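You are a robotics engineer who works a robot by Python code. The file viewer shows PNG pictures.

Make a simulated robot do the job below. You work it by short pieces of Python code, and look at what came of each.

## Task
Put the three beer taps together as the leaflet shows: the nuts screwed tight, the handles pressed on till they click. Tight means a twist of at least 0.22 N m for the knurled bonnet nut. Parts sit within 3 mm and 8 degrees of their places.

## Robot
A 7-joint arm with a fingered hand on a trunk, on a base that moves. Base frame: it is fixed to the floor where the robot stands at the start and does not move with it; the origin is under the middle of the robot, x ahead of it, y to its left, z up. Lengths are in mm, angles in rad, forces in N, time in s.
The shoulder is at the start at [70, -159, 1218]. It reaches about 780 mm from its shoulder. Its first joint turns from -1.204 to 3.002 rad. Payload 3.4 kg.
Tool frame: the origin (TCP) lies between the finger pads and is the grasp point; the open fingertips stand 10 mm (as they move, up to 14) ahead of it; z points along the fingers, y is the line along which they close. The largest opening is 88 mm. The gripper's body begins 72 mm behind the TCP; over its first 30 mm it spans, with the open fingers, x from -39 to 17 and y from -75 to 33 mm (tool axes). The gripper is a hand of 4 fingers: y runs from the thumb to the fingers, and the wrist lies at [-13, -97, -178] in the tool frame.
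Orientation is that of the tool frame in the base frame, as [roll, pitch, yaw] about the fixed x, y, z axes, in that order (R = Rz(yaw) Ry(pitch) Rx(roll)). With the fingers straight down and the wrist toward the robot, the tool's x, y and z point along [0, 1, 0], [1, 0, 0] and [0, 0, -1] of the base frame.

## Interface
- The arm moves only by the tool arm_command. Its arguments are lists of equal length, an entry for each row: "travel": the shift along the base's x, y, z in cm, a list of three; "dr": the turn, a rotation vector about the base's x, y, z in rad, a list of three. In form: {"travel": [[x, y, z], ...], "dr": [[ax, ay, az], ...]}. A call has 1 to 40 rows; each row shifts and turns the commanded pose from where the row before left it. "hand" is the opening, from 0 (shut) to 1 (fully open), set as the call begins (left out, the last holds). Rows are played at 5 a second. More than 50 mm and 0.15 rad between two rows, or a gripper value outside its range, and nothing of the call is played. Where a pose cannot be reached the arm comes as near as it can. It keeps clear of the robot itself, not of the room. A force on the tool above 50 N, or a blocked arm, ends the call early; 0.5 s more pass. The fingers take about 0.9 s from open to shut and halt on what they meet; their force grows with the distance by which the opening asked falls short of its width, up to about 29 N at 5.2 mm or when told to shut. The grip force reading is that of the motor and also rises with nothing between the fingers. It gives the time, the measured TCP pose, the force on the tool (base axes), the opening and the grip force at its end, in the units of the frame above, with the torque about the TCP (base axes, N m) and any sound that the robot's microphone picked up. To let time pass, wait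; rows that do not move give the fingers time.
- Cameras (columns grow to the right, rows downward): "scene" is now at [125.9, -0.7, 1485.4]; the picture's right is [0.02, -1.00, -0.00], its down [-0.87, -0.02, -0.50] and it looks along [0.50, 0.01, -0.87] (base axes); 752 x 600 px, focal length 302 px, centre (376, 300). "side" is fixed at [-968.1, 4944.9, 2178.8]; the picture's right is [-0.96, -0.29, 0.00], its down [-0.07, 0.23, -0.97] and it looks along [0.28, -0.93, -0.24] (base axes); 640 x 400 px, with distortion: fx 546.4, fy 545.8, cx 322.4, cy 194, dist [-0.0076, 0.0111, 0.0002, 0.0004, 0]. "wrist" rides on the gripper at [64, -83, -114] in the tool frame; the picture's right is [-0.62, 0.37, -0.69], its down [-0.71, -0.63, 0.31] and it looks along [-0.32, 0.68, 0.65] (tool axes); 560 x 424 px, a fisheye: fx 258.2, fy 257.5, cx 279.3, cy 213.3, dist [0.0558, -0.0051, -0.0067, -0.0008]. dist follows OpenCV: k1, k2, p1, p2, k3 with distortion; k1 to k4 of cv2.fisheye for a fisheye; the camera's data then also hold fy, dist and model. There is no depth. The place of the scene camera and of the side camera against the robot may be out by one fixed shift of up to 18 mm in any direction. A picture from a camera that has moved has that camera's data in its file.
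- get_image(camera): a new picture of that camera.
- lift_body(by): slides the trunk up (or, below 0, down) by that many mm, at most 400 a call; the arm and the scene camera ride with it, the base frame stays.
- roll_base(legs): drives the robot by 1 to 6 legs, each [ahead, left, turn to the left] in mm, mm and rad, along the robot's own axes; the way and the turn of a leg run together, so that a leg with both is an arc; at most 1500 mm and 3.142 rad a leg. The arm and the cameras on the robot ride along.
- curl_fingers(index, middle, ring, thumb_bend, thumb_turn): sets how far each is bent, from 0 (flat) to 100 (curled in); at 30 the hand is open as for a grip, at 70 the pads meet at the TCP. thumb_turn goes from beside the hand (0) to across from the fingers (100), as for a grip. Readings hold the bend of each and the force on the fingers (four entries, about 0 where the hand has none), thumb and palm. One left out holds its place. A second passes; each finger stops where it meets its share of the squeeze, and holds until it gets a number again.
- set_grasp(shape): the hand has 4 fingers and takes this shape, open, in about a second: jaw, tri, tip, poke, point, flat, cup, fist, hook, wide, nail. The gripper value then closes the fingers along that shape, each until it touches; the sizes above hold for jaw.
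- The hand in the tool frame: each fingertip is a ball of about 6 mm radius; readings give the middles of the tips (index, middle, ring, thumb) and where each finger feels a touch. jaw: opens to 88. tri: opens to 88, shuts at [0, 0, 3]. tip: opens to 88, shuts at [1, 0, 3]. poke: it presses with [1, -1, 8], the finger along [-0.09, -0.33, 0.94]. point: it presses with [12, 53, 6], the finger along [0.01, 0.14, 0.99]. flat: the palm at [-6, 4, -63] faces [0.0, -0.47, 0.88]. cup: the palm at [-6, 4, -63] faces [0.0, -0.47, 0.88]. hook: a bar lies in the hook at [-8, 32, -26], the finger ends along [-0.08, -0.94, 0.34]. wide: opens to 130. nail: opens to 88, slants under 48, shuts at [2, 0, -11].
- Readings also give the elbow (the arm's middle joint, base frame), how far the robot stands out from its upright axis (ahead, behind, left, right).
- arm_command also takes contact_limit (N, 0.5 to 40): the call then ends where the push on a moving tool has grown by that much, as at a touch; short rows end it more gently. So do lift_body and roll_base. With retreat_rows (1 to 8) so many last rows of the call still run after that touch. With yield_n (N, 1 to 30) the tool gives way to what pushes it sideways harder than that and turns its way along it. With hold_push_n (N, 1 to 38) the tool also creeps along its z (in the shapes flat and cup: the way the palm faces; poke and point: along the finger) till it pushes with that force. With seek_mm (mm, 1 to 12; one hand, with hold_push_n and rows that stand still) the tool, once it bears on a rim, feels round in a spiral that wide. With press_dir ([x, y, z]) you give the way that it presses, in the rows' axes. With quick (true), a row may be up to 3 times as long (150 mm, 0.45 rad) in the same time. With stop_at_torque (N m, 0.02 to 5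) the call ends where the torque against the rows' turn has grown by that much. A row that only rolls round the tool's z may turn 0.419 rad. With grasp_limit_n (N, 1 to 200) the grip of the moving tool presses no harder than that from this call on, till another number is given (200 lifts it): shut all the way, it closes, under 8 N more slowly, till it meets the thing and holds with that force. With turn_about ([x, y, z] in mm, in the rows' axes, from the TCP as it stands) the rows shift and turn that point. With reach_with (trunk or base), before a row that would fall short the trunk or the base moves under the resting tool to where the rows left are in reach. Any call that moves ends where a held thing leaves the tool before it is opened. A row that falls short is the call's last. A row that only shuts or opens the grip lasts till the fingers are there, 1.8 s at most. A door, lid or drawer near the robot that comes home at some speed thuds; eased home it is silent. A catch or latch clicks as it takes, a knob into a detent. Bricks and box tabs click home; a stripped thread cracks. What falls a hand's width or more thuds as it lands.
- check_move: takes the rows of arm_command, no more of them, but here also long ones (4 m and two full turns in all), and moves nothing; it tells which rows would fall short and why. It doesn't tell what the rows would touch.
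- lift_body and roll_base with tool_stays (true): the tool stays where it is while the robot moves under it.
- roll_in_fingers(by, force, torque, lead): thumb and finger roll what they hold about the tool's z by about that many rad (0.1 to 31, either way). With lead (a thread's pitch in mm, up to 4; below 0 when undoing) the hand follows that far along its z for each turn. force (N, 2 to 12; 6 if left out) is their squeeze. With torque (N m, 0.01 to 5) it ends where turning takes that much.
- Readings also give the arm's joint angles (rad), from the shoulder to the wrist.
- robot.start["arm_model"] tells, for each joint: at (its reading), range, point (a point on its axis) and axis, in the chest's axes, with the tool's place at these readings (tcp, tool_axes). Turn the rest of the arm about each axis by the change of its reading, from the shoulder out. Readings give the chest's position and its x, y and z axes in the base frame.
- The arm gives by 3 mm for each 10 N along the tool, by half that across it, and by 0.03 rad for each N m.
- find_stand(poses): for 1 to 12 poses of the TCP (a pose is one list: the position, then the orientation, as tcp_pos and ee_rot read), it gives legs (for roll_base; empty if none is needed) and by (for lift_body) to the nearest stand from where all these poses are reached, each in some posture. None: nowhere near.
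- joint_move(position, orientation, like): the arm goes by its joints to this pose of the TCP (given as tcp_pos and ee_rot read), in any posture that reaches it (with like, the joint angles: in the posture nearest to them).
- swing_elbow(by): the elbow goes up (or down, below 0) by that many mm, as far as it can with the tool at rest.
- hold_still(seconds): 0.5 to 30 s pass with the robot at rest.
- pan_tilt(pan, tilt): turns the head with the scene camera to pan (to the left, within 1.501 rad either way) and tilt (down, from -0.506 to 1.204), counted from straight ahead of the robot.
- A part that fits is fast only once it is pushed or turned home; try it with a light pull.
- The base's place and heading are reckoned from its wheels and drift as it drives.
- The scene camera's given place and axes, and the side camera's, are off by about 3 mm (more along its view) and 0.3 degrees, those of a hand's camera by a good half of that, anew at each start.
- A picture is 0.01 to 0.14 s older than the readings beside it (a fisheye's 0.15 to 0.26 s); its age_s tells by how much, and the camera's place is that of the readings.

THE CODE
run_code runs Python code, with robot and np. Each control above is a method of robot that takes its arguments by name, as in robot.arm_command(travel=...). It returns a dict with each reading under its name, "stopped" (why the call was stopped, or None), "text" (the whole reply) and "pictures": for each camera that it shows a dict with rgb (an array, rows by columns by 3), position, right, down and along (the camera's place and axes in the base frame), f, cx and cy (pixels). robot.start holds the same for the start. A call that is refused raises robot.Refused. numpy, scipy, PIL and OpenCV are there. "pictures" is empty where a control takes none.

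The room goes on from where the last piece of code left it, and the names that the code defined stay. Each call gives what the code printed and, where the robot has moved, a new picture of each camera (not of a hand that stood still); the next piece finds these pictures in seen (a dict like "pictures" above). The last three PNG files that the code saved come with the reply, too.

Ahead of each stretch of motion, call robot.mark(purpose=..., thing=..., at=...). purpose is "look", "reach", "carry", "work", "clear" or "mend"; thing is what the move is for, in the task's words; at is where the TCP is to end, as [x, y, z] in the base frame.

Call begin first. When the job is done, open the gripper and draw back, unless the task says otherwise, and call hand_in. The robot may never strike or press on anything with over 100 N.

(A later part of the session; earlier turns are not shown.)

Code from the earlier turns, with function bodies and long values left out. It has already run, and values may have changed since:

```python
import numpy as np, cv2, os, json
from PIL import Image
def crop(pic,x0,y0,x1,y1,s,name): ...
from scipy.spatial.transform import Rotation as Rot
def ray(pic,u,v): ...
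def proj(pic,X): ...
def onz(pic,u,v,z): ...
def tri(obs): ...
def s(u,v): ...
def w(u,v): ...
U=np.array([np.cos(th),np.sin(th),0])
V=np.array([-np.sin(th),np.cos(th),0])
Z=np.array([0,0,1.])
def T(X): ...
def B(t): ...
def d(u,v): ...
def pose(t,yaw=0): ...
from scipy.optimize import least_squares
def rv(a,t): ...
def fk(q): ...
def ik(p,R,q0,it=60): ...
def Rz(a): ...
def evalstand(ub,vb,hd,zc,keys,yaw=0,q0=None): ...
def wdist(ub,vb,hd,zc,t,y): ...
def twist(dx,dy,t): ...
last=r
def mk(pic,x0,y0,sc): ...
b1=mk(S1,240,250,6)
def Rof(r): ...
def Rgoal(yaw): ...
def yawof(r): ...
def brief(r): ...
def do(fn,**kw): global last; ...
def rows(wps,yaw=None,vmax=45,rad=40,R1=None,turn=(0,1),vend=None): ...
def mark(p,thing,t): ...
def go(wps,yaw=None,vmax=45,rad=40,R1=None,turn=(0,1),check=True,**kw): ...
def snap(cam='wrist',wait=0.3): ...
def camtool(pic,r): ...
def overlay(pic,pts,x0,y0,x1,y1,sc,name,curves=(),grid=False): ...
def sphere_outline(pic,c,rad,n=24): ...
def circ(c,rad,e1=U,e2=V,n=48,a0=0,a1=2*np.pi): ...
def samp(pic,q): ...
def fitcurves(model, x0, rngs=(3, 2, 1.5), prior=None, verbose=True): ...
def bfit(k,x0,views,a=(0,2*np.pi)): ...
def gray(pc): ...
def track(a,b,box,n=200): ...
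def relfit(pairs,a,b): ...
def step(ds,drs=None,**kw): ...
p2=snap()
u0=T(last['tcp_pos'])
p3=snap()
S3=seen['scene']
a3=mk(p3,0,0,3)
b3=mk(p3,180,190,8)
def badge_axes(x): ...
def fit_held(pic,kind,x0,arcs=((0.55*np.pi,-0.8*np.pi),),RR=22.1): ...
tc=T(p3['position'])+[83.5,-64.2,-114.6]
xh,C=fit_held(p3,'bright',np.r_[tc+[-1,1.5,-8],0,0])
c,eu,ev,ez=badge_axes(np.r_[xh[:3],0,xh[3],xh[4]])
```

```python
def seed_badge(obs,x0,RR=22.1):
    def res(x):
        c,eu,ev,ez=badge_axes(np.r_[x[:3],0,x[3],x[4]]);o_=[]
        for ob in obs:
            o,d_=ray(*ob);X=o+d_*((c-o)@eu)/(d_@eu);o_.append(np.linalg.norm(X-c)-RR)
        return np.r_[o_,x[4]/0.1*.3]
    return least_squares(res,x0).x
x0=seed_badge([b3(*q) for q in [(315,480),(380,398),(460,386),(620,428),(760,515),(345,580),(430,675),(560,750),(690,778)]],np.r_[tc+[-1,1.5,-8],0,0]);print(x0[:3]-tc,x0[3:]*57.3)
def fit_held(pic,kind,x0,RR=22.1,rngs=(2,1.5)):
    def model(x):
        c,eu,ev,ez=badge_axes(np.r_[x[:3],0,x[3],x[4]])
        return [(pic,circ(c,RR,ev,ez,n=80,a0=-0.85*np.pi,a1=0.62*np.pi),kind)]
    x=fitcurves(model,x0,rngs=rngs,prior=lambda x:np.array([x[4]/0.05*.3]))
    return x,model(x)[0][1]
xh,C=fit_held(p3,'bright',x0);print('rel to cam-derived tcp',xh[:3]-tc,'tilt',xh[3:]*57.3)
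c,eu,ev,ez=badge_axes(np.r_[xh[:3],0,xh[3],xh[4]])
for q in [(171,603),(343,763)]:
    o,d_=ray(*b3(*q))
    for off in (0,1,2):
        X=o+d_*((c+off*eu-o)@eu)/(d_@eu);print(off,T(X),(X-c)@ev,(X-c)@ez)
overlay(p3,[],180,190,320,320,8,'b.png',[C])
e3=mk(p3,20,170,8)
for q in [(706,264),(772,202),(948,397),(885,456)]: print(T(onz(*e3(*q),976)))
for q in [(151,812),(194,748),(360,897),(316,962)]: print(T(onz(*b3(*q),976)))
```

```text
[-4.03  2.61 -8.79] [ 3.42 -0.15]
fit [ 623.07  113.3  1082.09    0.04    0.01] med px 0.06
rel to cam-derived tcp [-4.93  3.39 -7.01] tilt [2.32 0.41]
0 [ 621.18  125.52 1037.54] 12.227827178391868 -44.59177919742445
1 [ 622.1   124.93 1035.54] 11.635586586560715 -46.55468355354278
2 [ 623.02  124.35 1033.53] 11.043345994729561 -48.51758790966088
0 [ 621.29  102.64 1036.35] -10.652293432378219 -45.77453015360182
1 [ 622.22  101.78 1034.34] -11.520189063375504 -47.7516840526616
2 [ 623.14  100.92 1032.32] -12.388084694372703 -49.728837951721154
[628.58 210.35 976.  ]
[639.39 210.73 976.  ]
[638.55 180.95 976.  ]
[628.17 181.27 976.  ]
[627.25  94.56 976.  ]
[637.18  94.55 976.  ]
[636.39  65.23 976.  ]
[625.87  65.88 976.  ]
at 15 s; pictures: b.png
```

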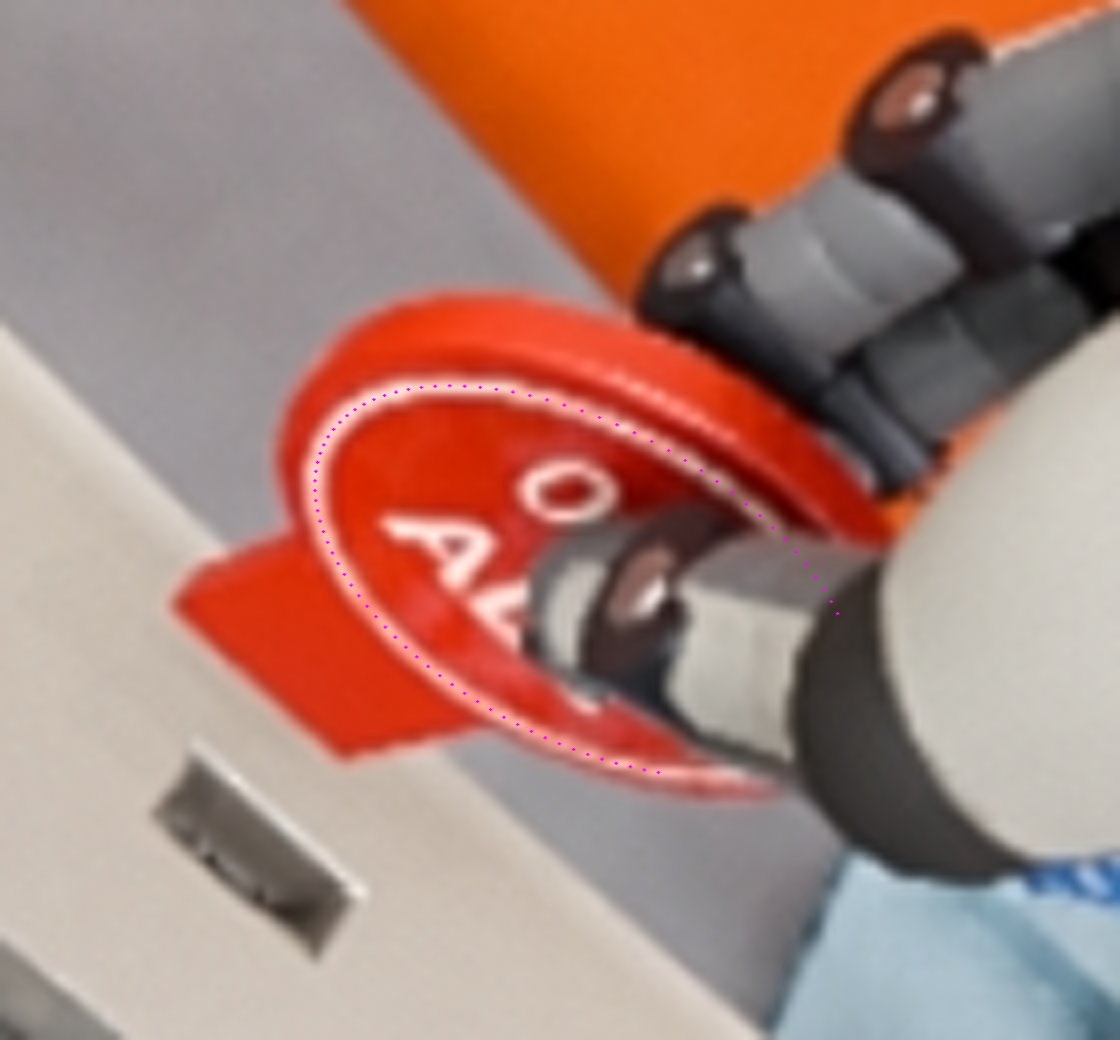

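```python
CT=np.array([64.2,-83.5,-114.6]);RC=Rot.from_rotvec([-0.7859,0.7622,2.2424]).as_matrix()
def Rtool(pic): return np.array([pic['right'],pic['down'],pic['along']]).T@RC.T
def tcpc(pic): return T(pic['position']-Rtool(pic)@CT)
def aim(pic,key,target,dR=np.eye(3)):
    """TCP target (in reading frame) that brings held point key (T coords in pic) to target, with turn dR"""
    t=tcpc(pic);newt=np.array(target)-T(dR@B(np.array(key)-t))
    return T(last['tcp_pos'])+(newt-t),dR@Rof(last)
key=np.array([624.7,113.9,1036.0])
dR=Rz(-0.012)@Rot.from_rotvec(B([0,xh[3],xh[4]])).as_matrix().T
tg,Rg=aim(p3,key,(633.7,195.8,976+13),dR);print(tg)
go([tg+[0,-8,25],tg],R1=Rg,vmax=35)
p4=snap();crop(p4,160,190,310,330,8,'a.png');crop(p4,0,100,330,424,3.5,'b.png')
```

```text
[ 635.04  192.64 1041.37]
t17.0 T [ 637.04  192.56 1041.2 ] yaw -0.022 tilt [0.038, 0.004] F [ 0.7  -0.11  0.1 ] M [0.0, -0.01, -0.05] open 2.5 grip 18.1 [8.4, 7.6, 0.0, 0.2, 16.0, 0.0] stop: None
   | touch: [[7.1, 3.3, 3.7], [-7.8, 4.5, 3.9], -, [-0.3, -1.5, 2.7]]
   | joints allow a turn about the tool's z of: [0.524, -2.793]
at 17 s; pictures: scene, wrist, side, a.png, b.png
```

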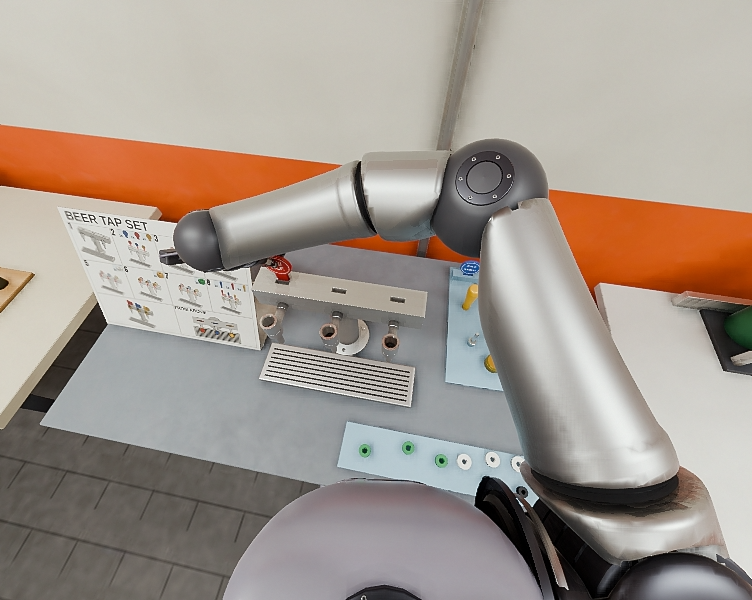

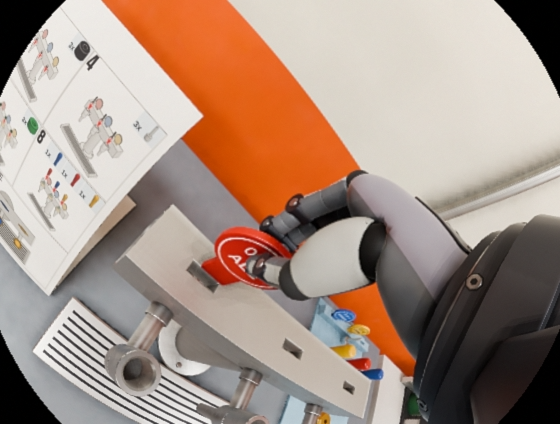

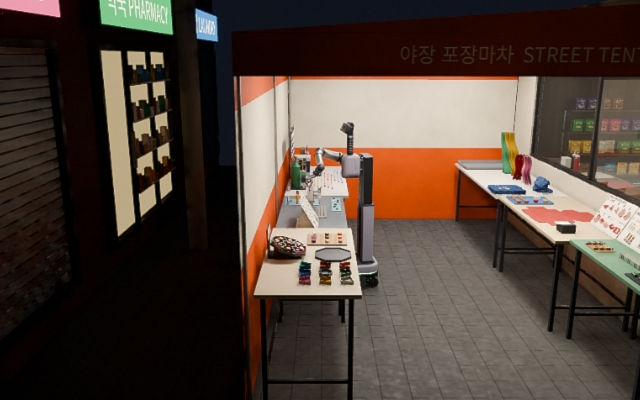

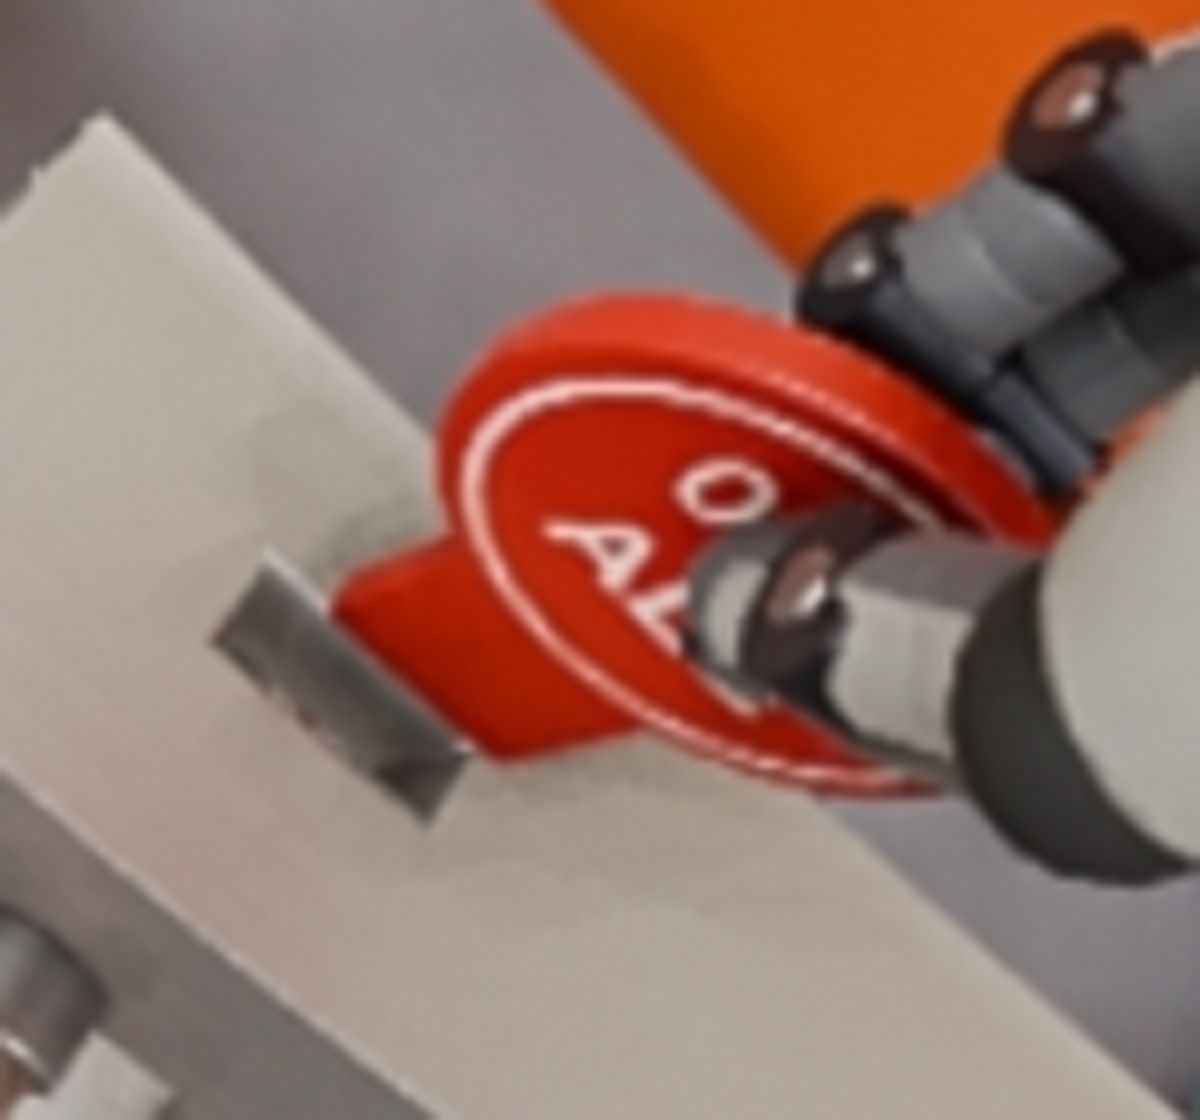

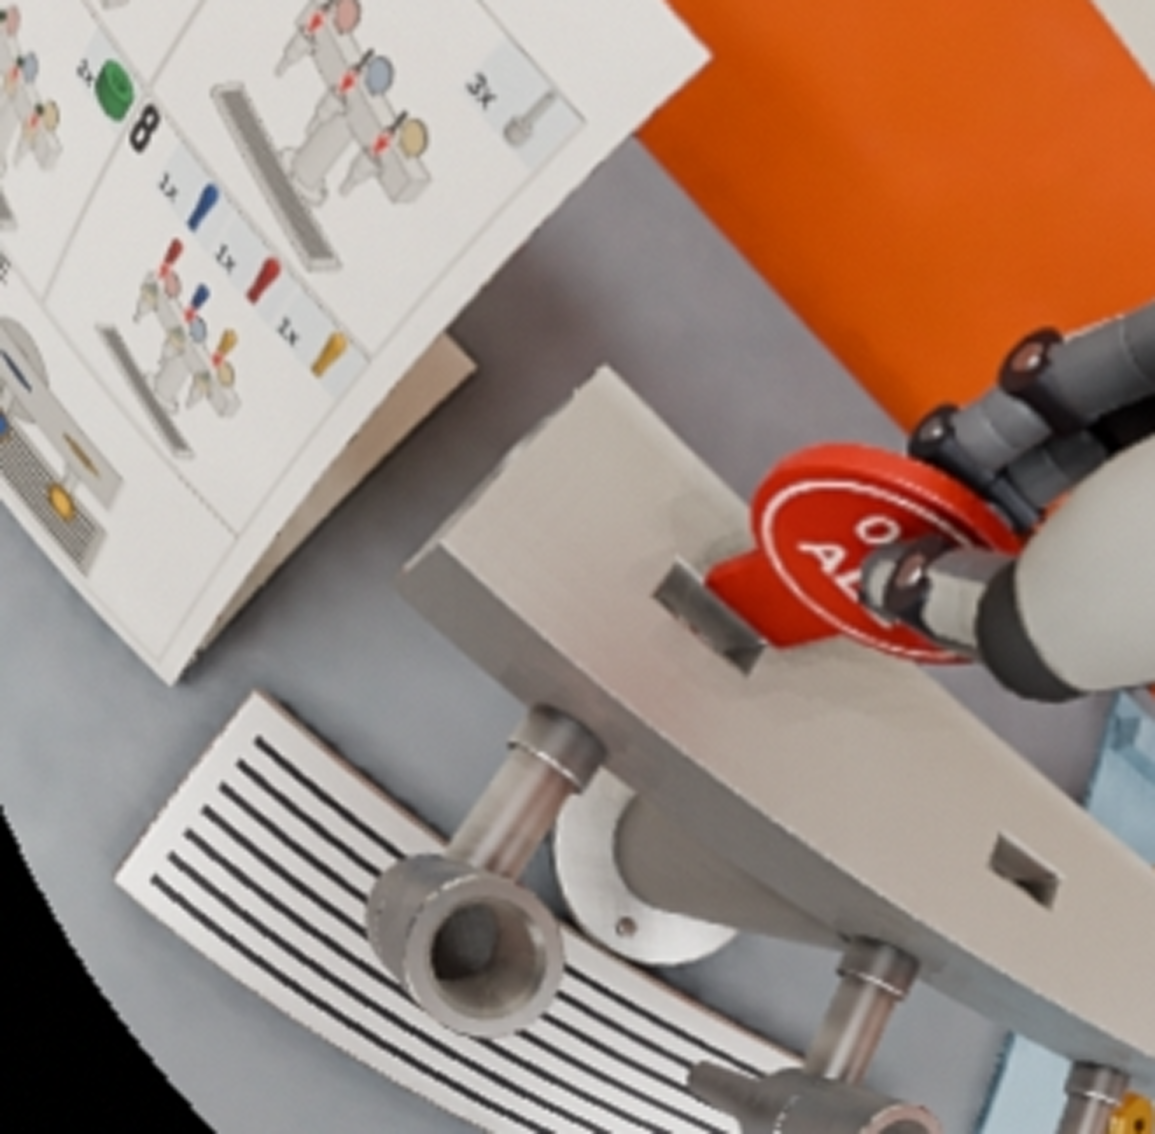

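```python
a4=mk(p4,160,190,8);b4=mk(p4,0,100,3.5)
c3=[e3(*q) for q in [(706,264),(772,202),(948,397),(885,456)]];c4=[a4(*q) for q in [(208,641),(266,556),(473,752),(427,829)]]
for u_,v_ in zip(c3,c4): X,e=tri([u_,v_]);print(T(X),e,T(onz(*v_,976)))
for k,u_,v_ in [('tap1',e3(262,900),b4(488,955)),('sl2',a3(637,891),b4(1025,872)),('BL',a3(321,449),b4(604,365)),('FL',e3(312,117),b4(440,540))]:
    X,e=tri([u_,v_]);print(k,T(X),e)
def carry_pt(pa_,pb_,t): return T(Rtool(pb_)@Rtool(pa_).T@B(np.array(t)-tcpc(pa_)))+tcpc(pb_)
print('key now',carry_pt(p3,p4,key),tcpc(p4))
# leaflet from the wrist view
def rect(pic,O,ex,ey,w,h,sc,name):
    xs,ys=np.meshgrid(np.arange(int(w*sc))/sc,np.arange(int(h*sc))/sc)
    X=O+xs.reshape(-1,1)*ex+ys.reshape(-1,1)*ey;q=proj(pic,X).astype(np.float32).reshape(xs.shape+(2,))
    im=cv2.remap(pic['rgb'],q[...,0],q[...,1],cv2.INTER_CUBIC)
    if name: Image.fromarray(im).save(name)
    return im
TR=tri([a3(403,231),b4(712,57)])[0];BR=tri([a3(72,739),b4(174,686)])[0];print(T(TR),T(BR))
ey=(BR-TR);h=np.linalg.norm(ey);ey/=h
rect(p4,TR+V*260,-V,ey,260,h,4.5,'a.png');
```

```text
[629.41 210.7  973.86] [0.0, 0.0] [628.49 211.27 976.  ]
[640.02 210.97 974.5 ] [0.0, 0.0] [639.26 211.36 976.  ]
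[639.68 181.02 972.83] [0.2, 0.2] [637.92 182.37 976.  ]
[629.24 181.36 973.35] [0.1, 0.1] [628.17 182.5  976.  ]
tap1 [548.54 197.29 968.66] [0.5, 0.5]
sl2 [633.6   77.81 971.45] [0.0, 0.0]
BL [663.7  251.26 974.19] [0.2, 0.2]
FL [607.17 252.03 973.73] [0.5, 0.5]
key now [636.   196.16 989.33] [ 636.53  192.6  1041.95]
[ 710.97  285.27 1018.65] [556.95 288.52 755.19]
at 17 s; pictures: a.png
```

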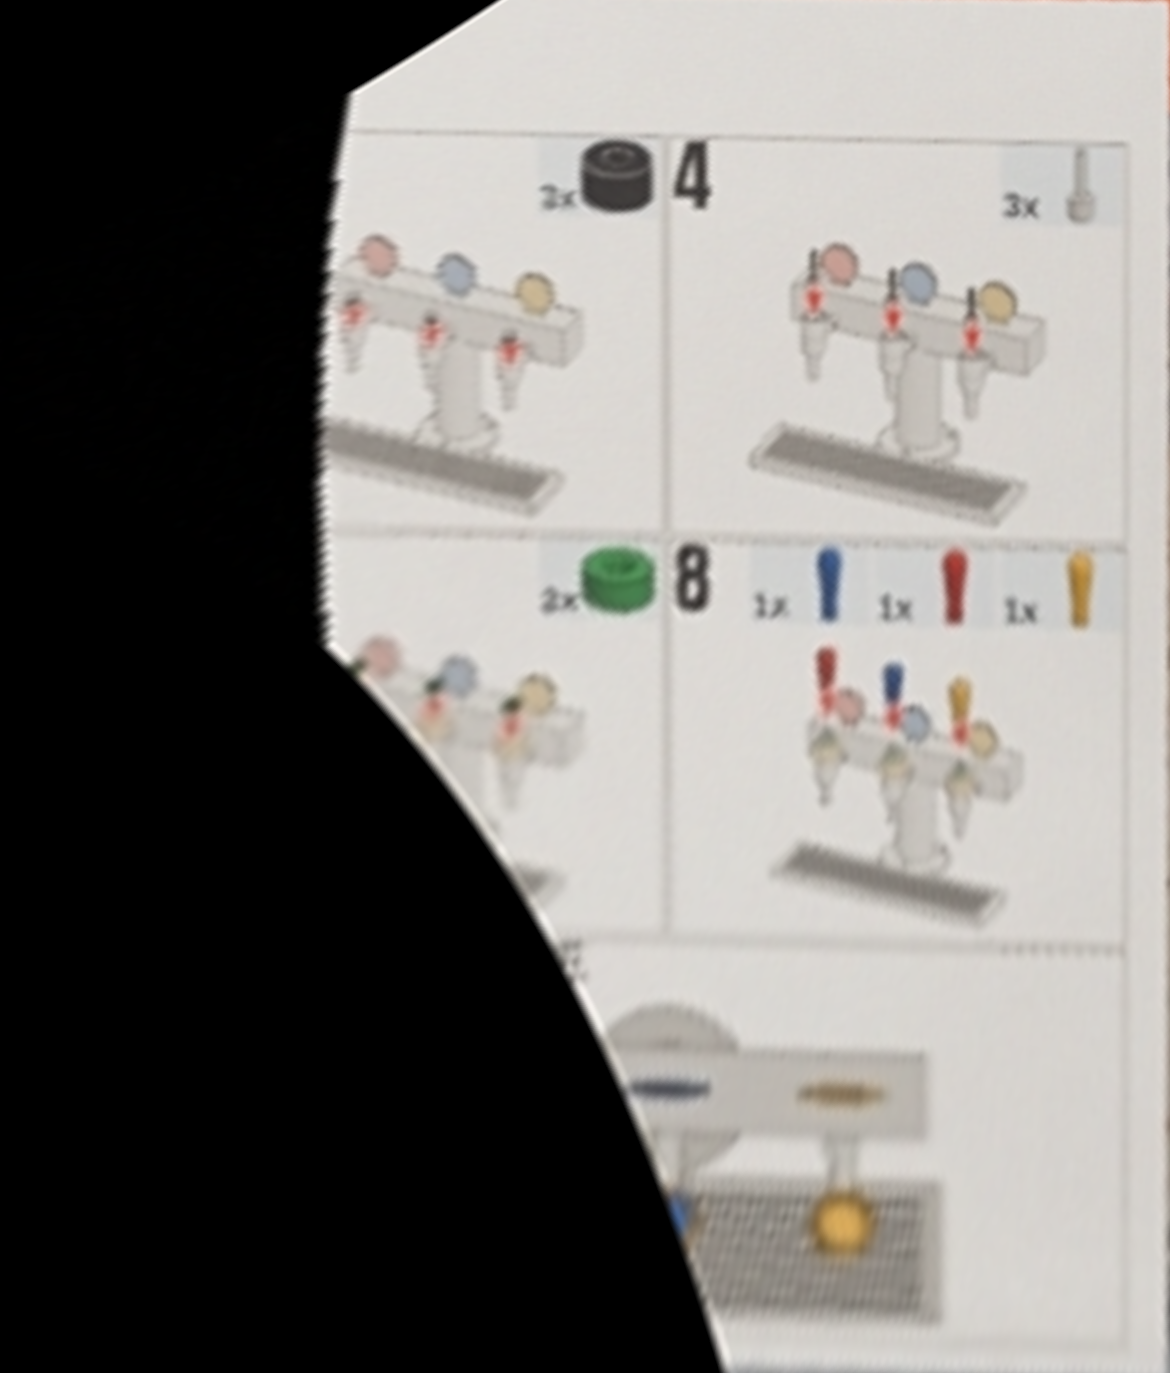

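```python
r=step([[-1.4,-0.2,-5],[0,0,-5],[0,0,-5]]+[[0,0,-3.5]]*8,contact_limit=7)
p5=snap();crop(p5,160,190,310,330,8,'a.png');print(carry_pt(p3,p5,key))
```

```text
t18.2 T [ 635.98  193.2  1039.4 ] yaw -0.020 tilt [0.044, 0.006] F [-0.08 -0.6   1.6 ] M [-0.03, 0.0, 0.01] open 2.4 grip 17.9 [9.0, 8.3, 0.1, 0.0, 17.1, 0.0] stop: stopped in row 3: the force on the tool changed by as much as was asked; the commanded pose now lies on the row's line, as far along as the tool got
   | touch: [[8.1, 3.6, 2.6], [-7.9, 4.3, 2.9], -, [0.4, -1.8, 2.1]]
   | joints allow a turn about the tool's z of: [0.524, -2.793]
   | stopped in row 3: the force on the tool changed by as much as was asked; the commanded pose now lies on the row's line, as far along as the tool got
[635.09 195.85 986.45]
at 18 s; pictures: scene, wrist, side, a.png
```

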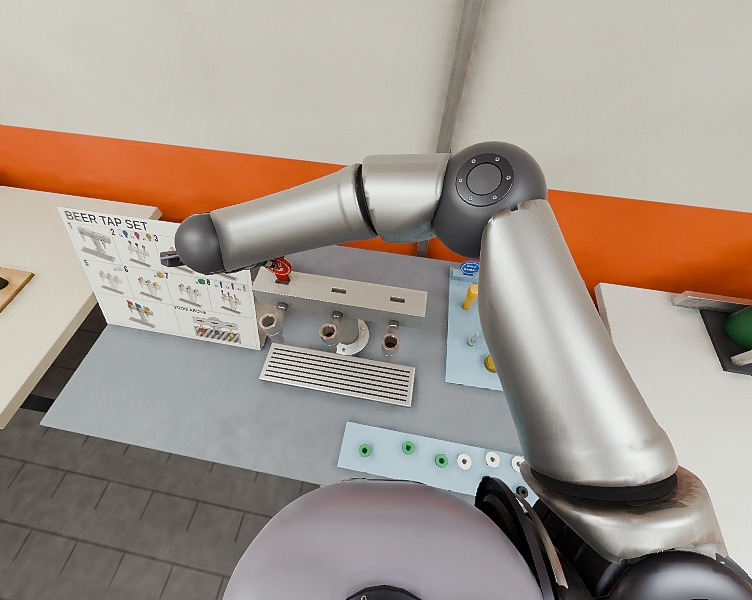

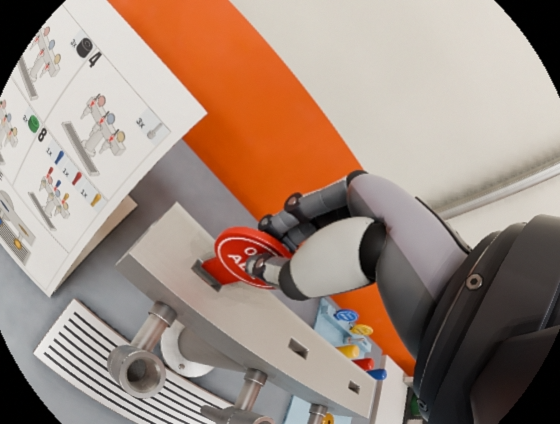

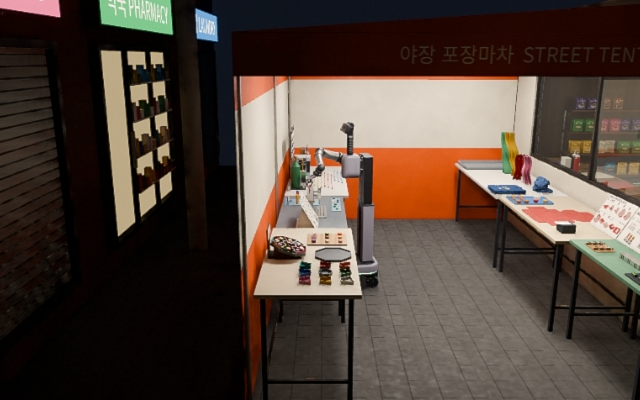

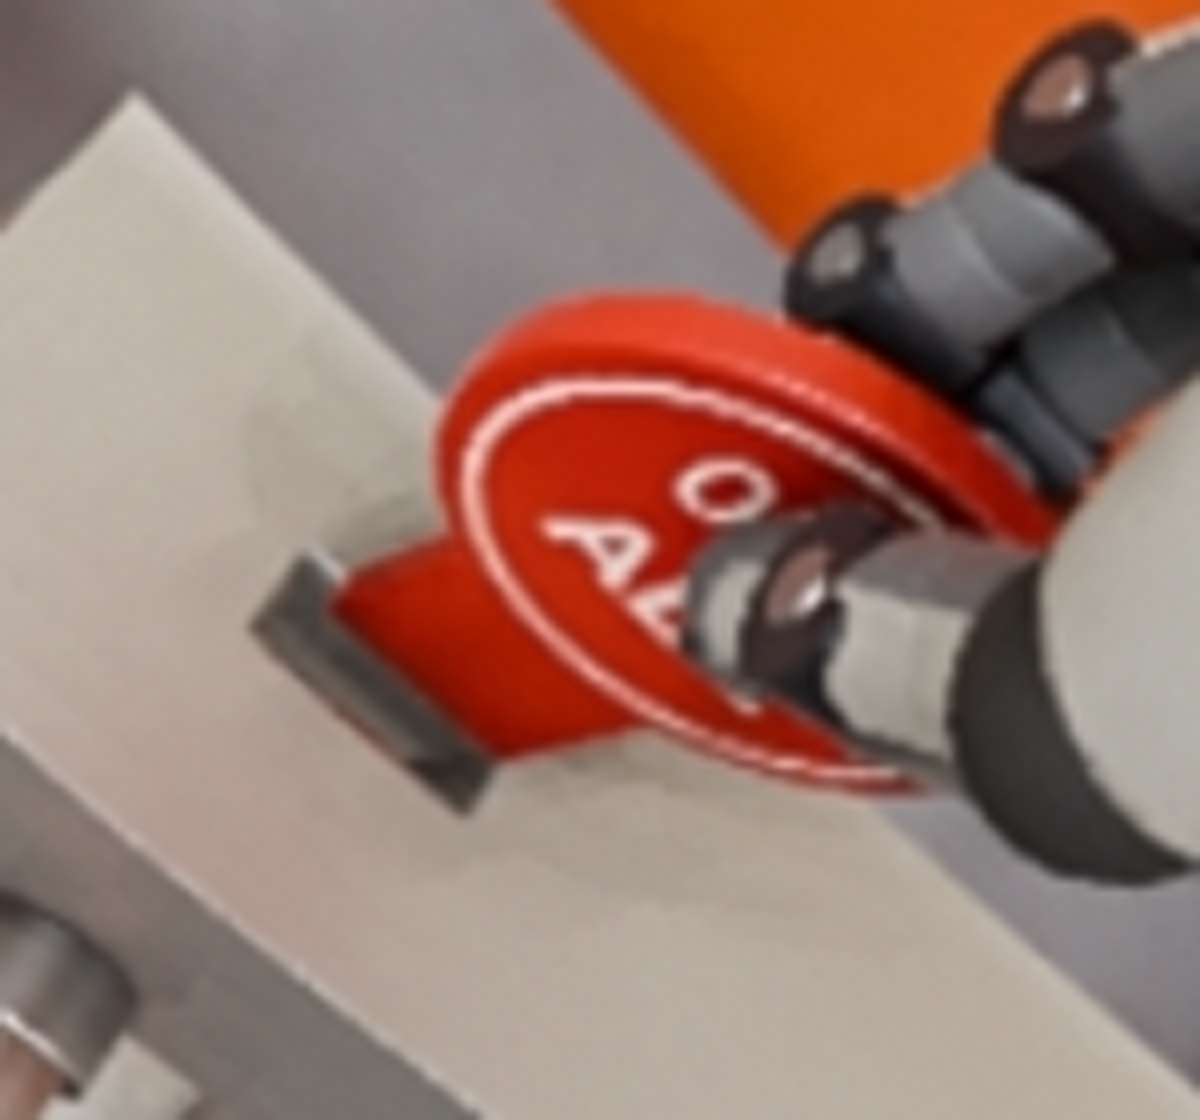

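```python
S5=seen['scene']
crop(S5,250,245,320,305,16,'a.png');crop(S3,250,245,320,305,16,'b.png')
a5=mk(p5,160,190,8)
for z in (974,980,986):
    print(z,[T(onz(*a5(*q),z)) for q in [(247,628),(310,552),(500,768),(468,818),(330,605),(498,760)]])
print(T(p5['position']),tcpc(p5))
```

```text
974 [array([630.87, 208.81, 974.  ]), array([641.46, 207.94, 974.  ]), array([637.2 , 179.09, 974.  ]), array([630.65, 179.42, 974.  ]), array([638.58, 203.27, 974.  ]), array([637.75, 179.71, 974.  ])]
980 [array([628.06, 210.45, 980.  ]), array([638.3 , 209.62, 980.  ]), array([634.19, 181.74, 980.  ]), array([627.86, 182.06, 980.  ]), array([635.51, 205.1 , 980.  ]), array([634.71, 182.34, 980.  ])]
986 [array([625.26, 212.1 , 986.  ]), array([635.13, 211.29, 986.  ]), array([631.17, 184.39, 986.  ]), array([625.06, 184.7 , 986.  ]), array([632.45, 206.93, 986.  ]), array([631.68, 184.98, 986.  ])]
[ 548.43  257.09 1150.5 ] [ 635.5   192.11 1039.05]
at 18 s; pictures: a.png, b.png
```

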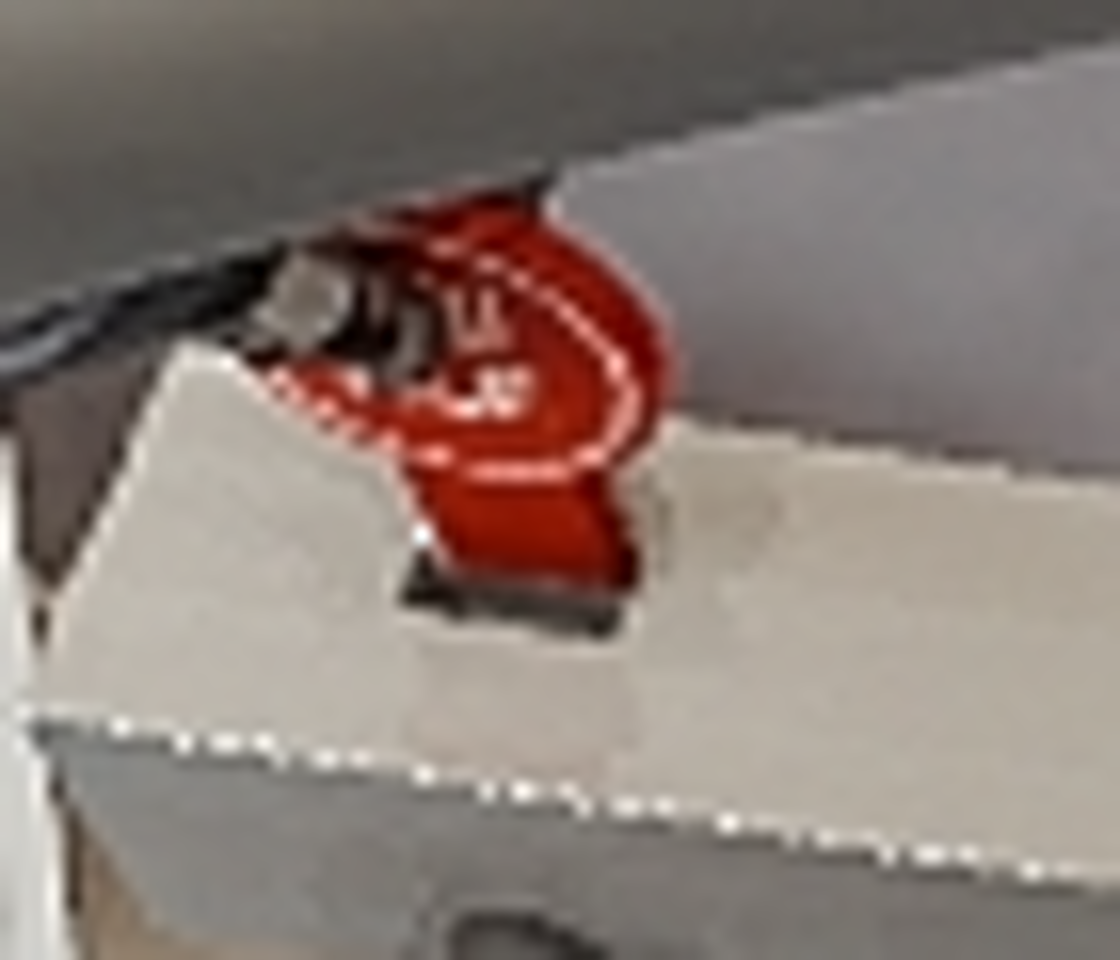

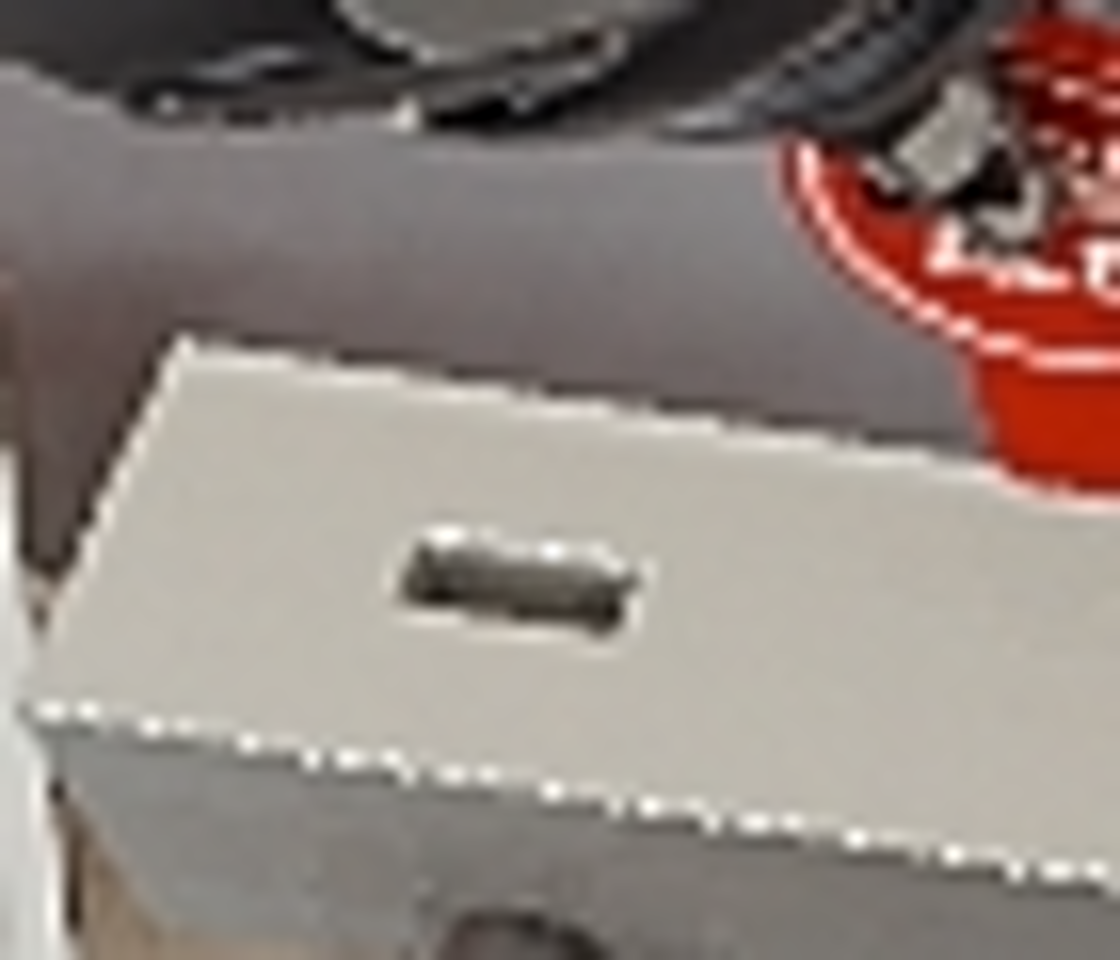

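```python
mark('carry','red badge',(633,196,1015))
w_=(V*0.02).tolist();z3=[0,0,0]
r=step([[-1.0,1.2,2.5],[-1.4,1.6,0.5],[0,0,0]],drs=[w_,w_,z3])
p6=snap();crop(p6,160,190,310,330,8,'a.png');crop(robot.get_image(camera='scene')['pictures']['scene'],250,245,320,305,16,'b.png')
```

```text
t19.2 T [ 632.83  195.21 1042.8 ] yaw -0.021 tilt [0.003, -0.0] F [1.07 0.09 0.3 ] M [0.0, -0.01, -0.02] open 2.1 grip 17.7 [8.6, 8.1, 0.0, 0.1, 16.7, 0.1] stop: None
   | touch: [[8.2, 4.8, 2.7], [-7.3, 2.5, 2.9], -, [-0.1, -2.4, 1.9]]
   | joints allow a turn about the tool's z of: [0.698, -2.793]
at 19 s; pictures: scene, wrist, side, a.png, b.png
```

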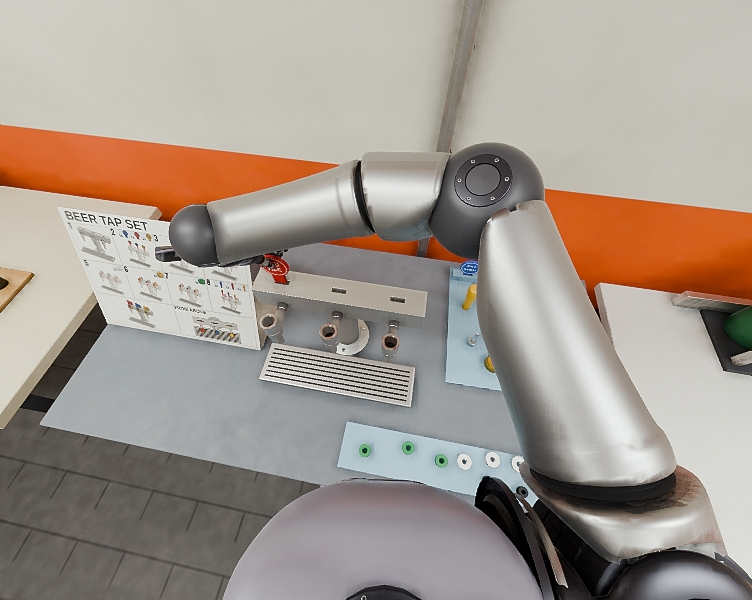

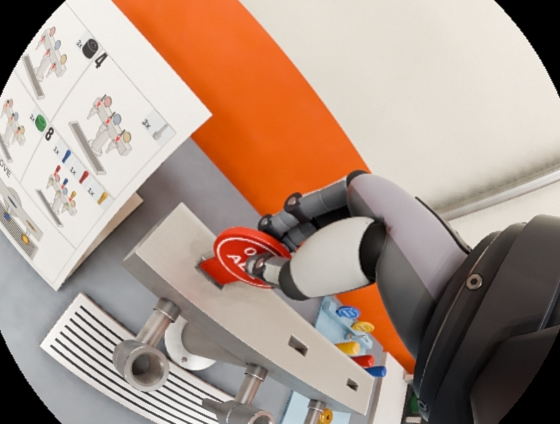

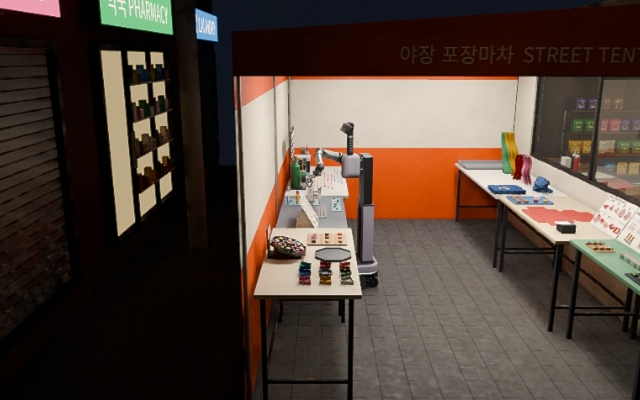

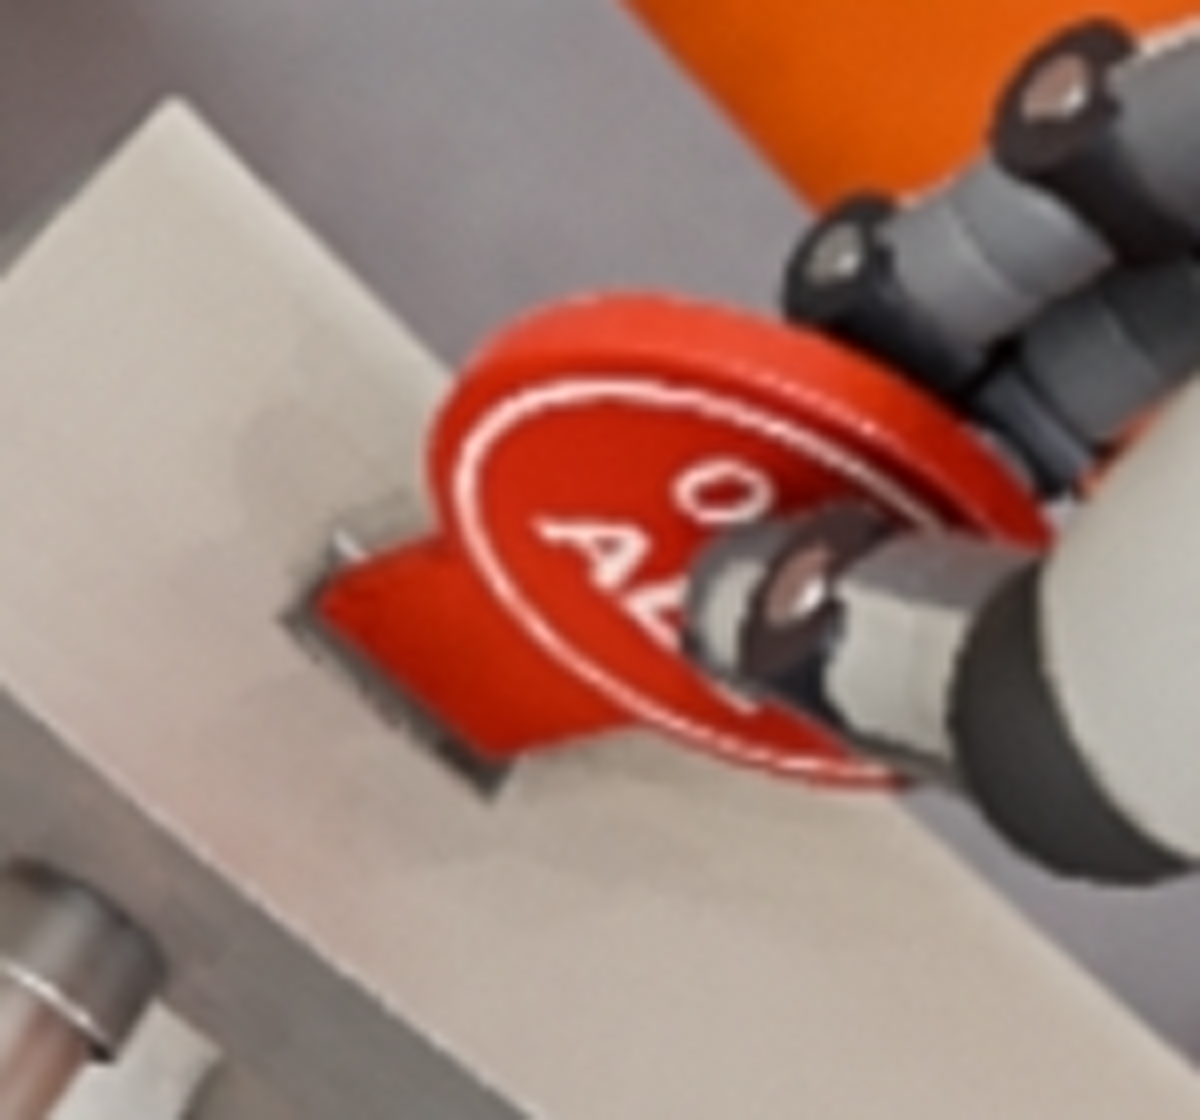

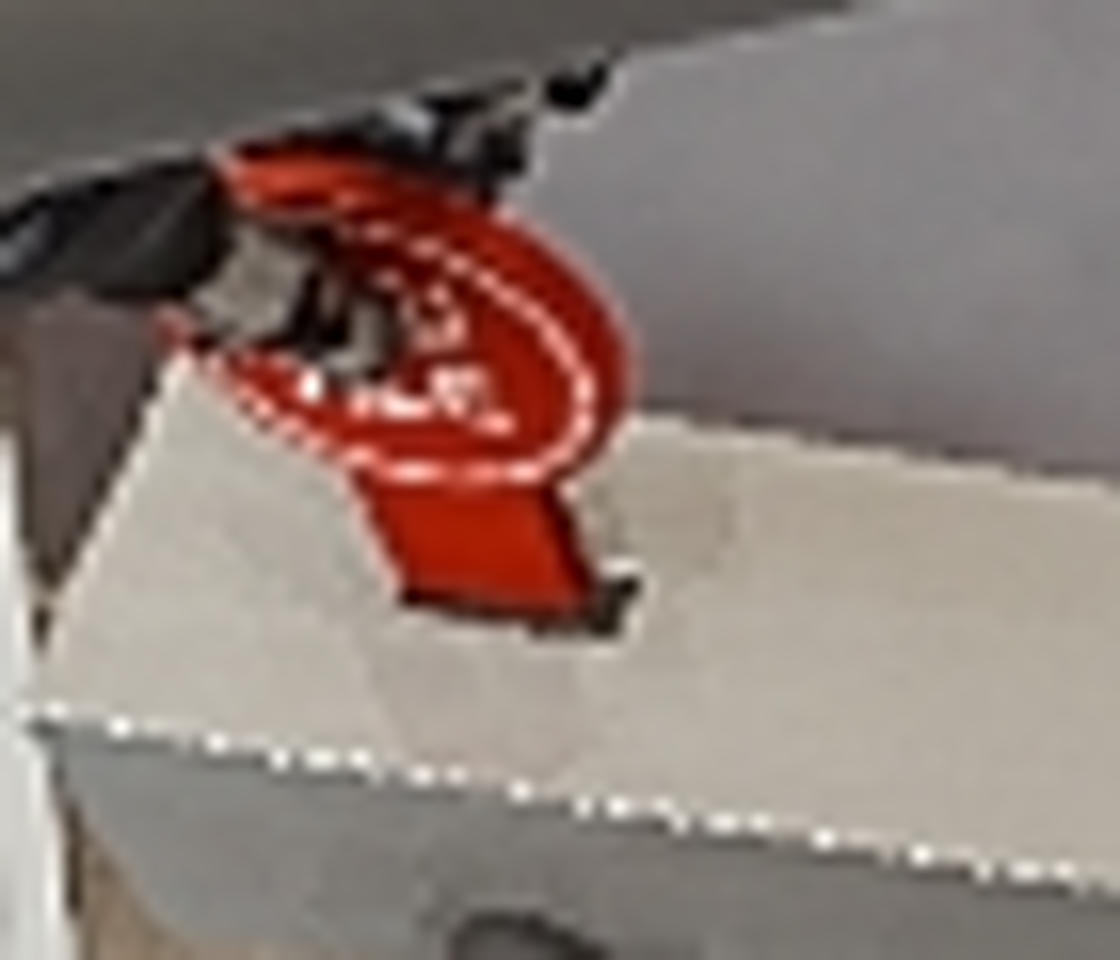

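```python
r=step([[0.4,-0.8,-3]]+[[0,0,-3.5]]*9,contact_limit=7)
p7=snap();crop(p7,160,190,310,330,8,'a.png');crop(robot.get_image(camera='scene')['pictures']['scene'],250,245,320,305,16,'b.png')
```

```text
t21.6 T [ 633.38  195.67 1021.  ] yaw -0.021 tilt [0.003, -0.0] F [-0.38  0.12  2.3 ] M [0.0, 0.0, -0.02] open 2.1 grip 18.0 [8.9, 7.8, 0.1, 0.1, 17.1, 0.0] stop: stopped in row 9: the force on the tool changed by as much as was asked; the commanded pose now lies on the row's line, as far along as the tool got
   | touch: [[8.4, 4.0, 3.2], [-7.0, 4.4, 2.9], -, [1.2, -2.0, 2.5]]
   | joints allow a turn about the tool's z of: [0.698, -2.793]
   | stopped in row 9: the force on the tool changed by as much as was asked; the commanded pose now lies on the row's line, as far along as the tool got
at 22 s; pictures: scene, wrist, side, a.png, b.png
```

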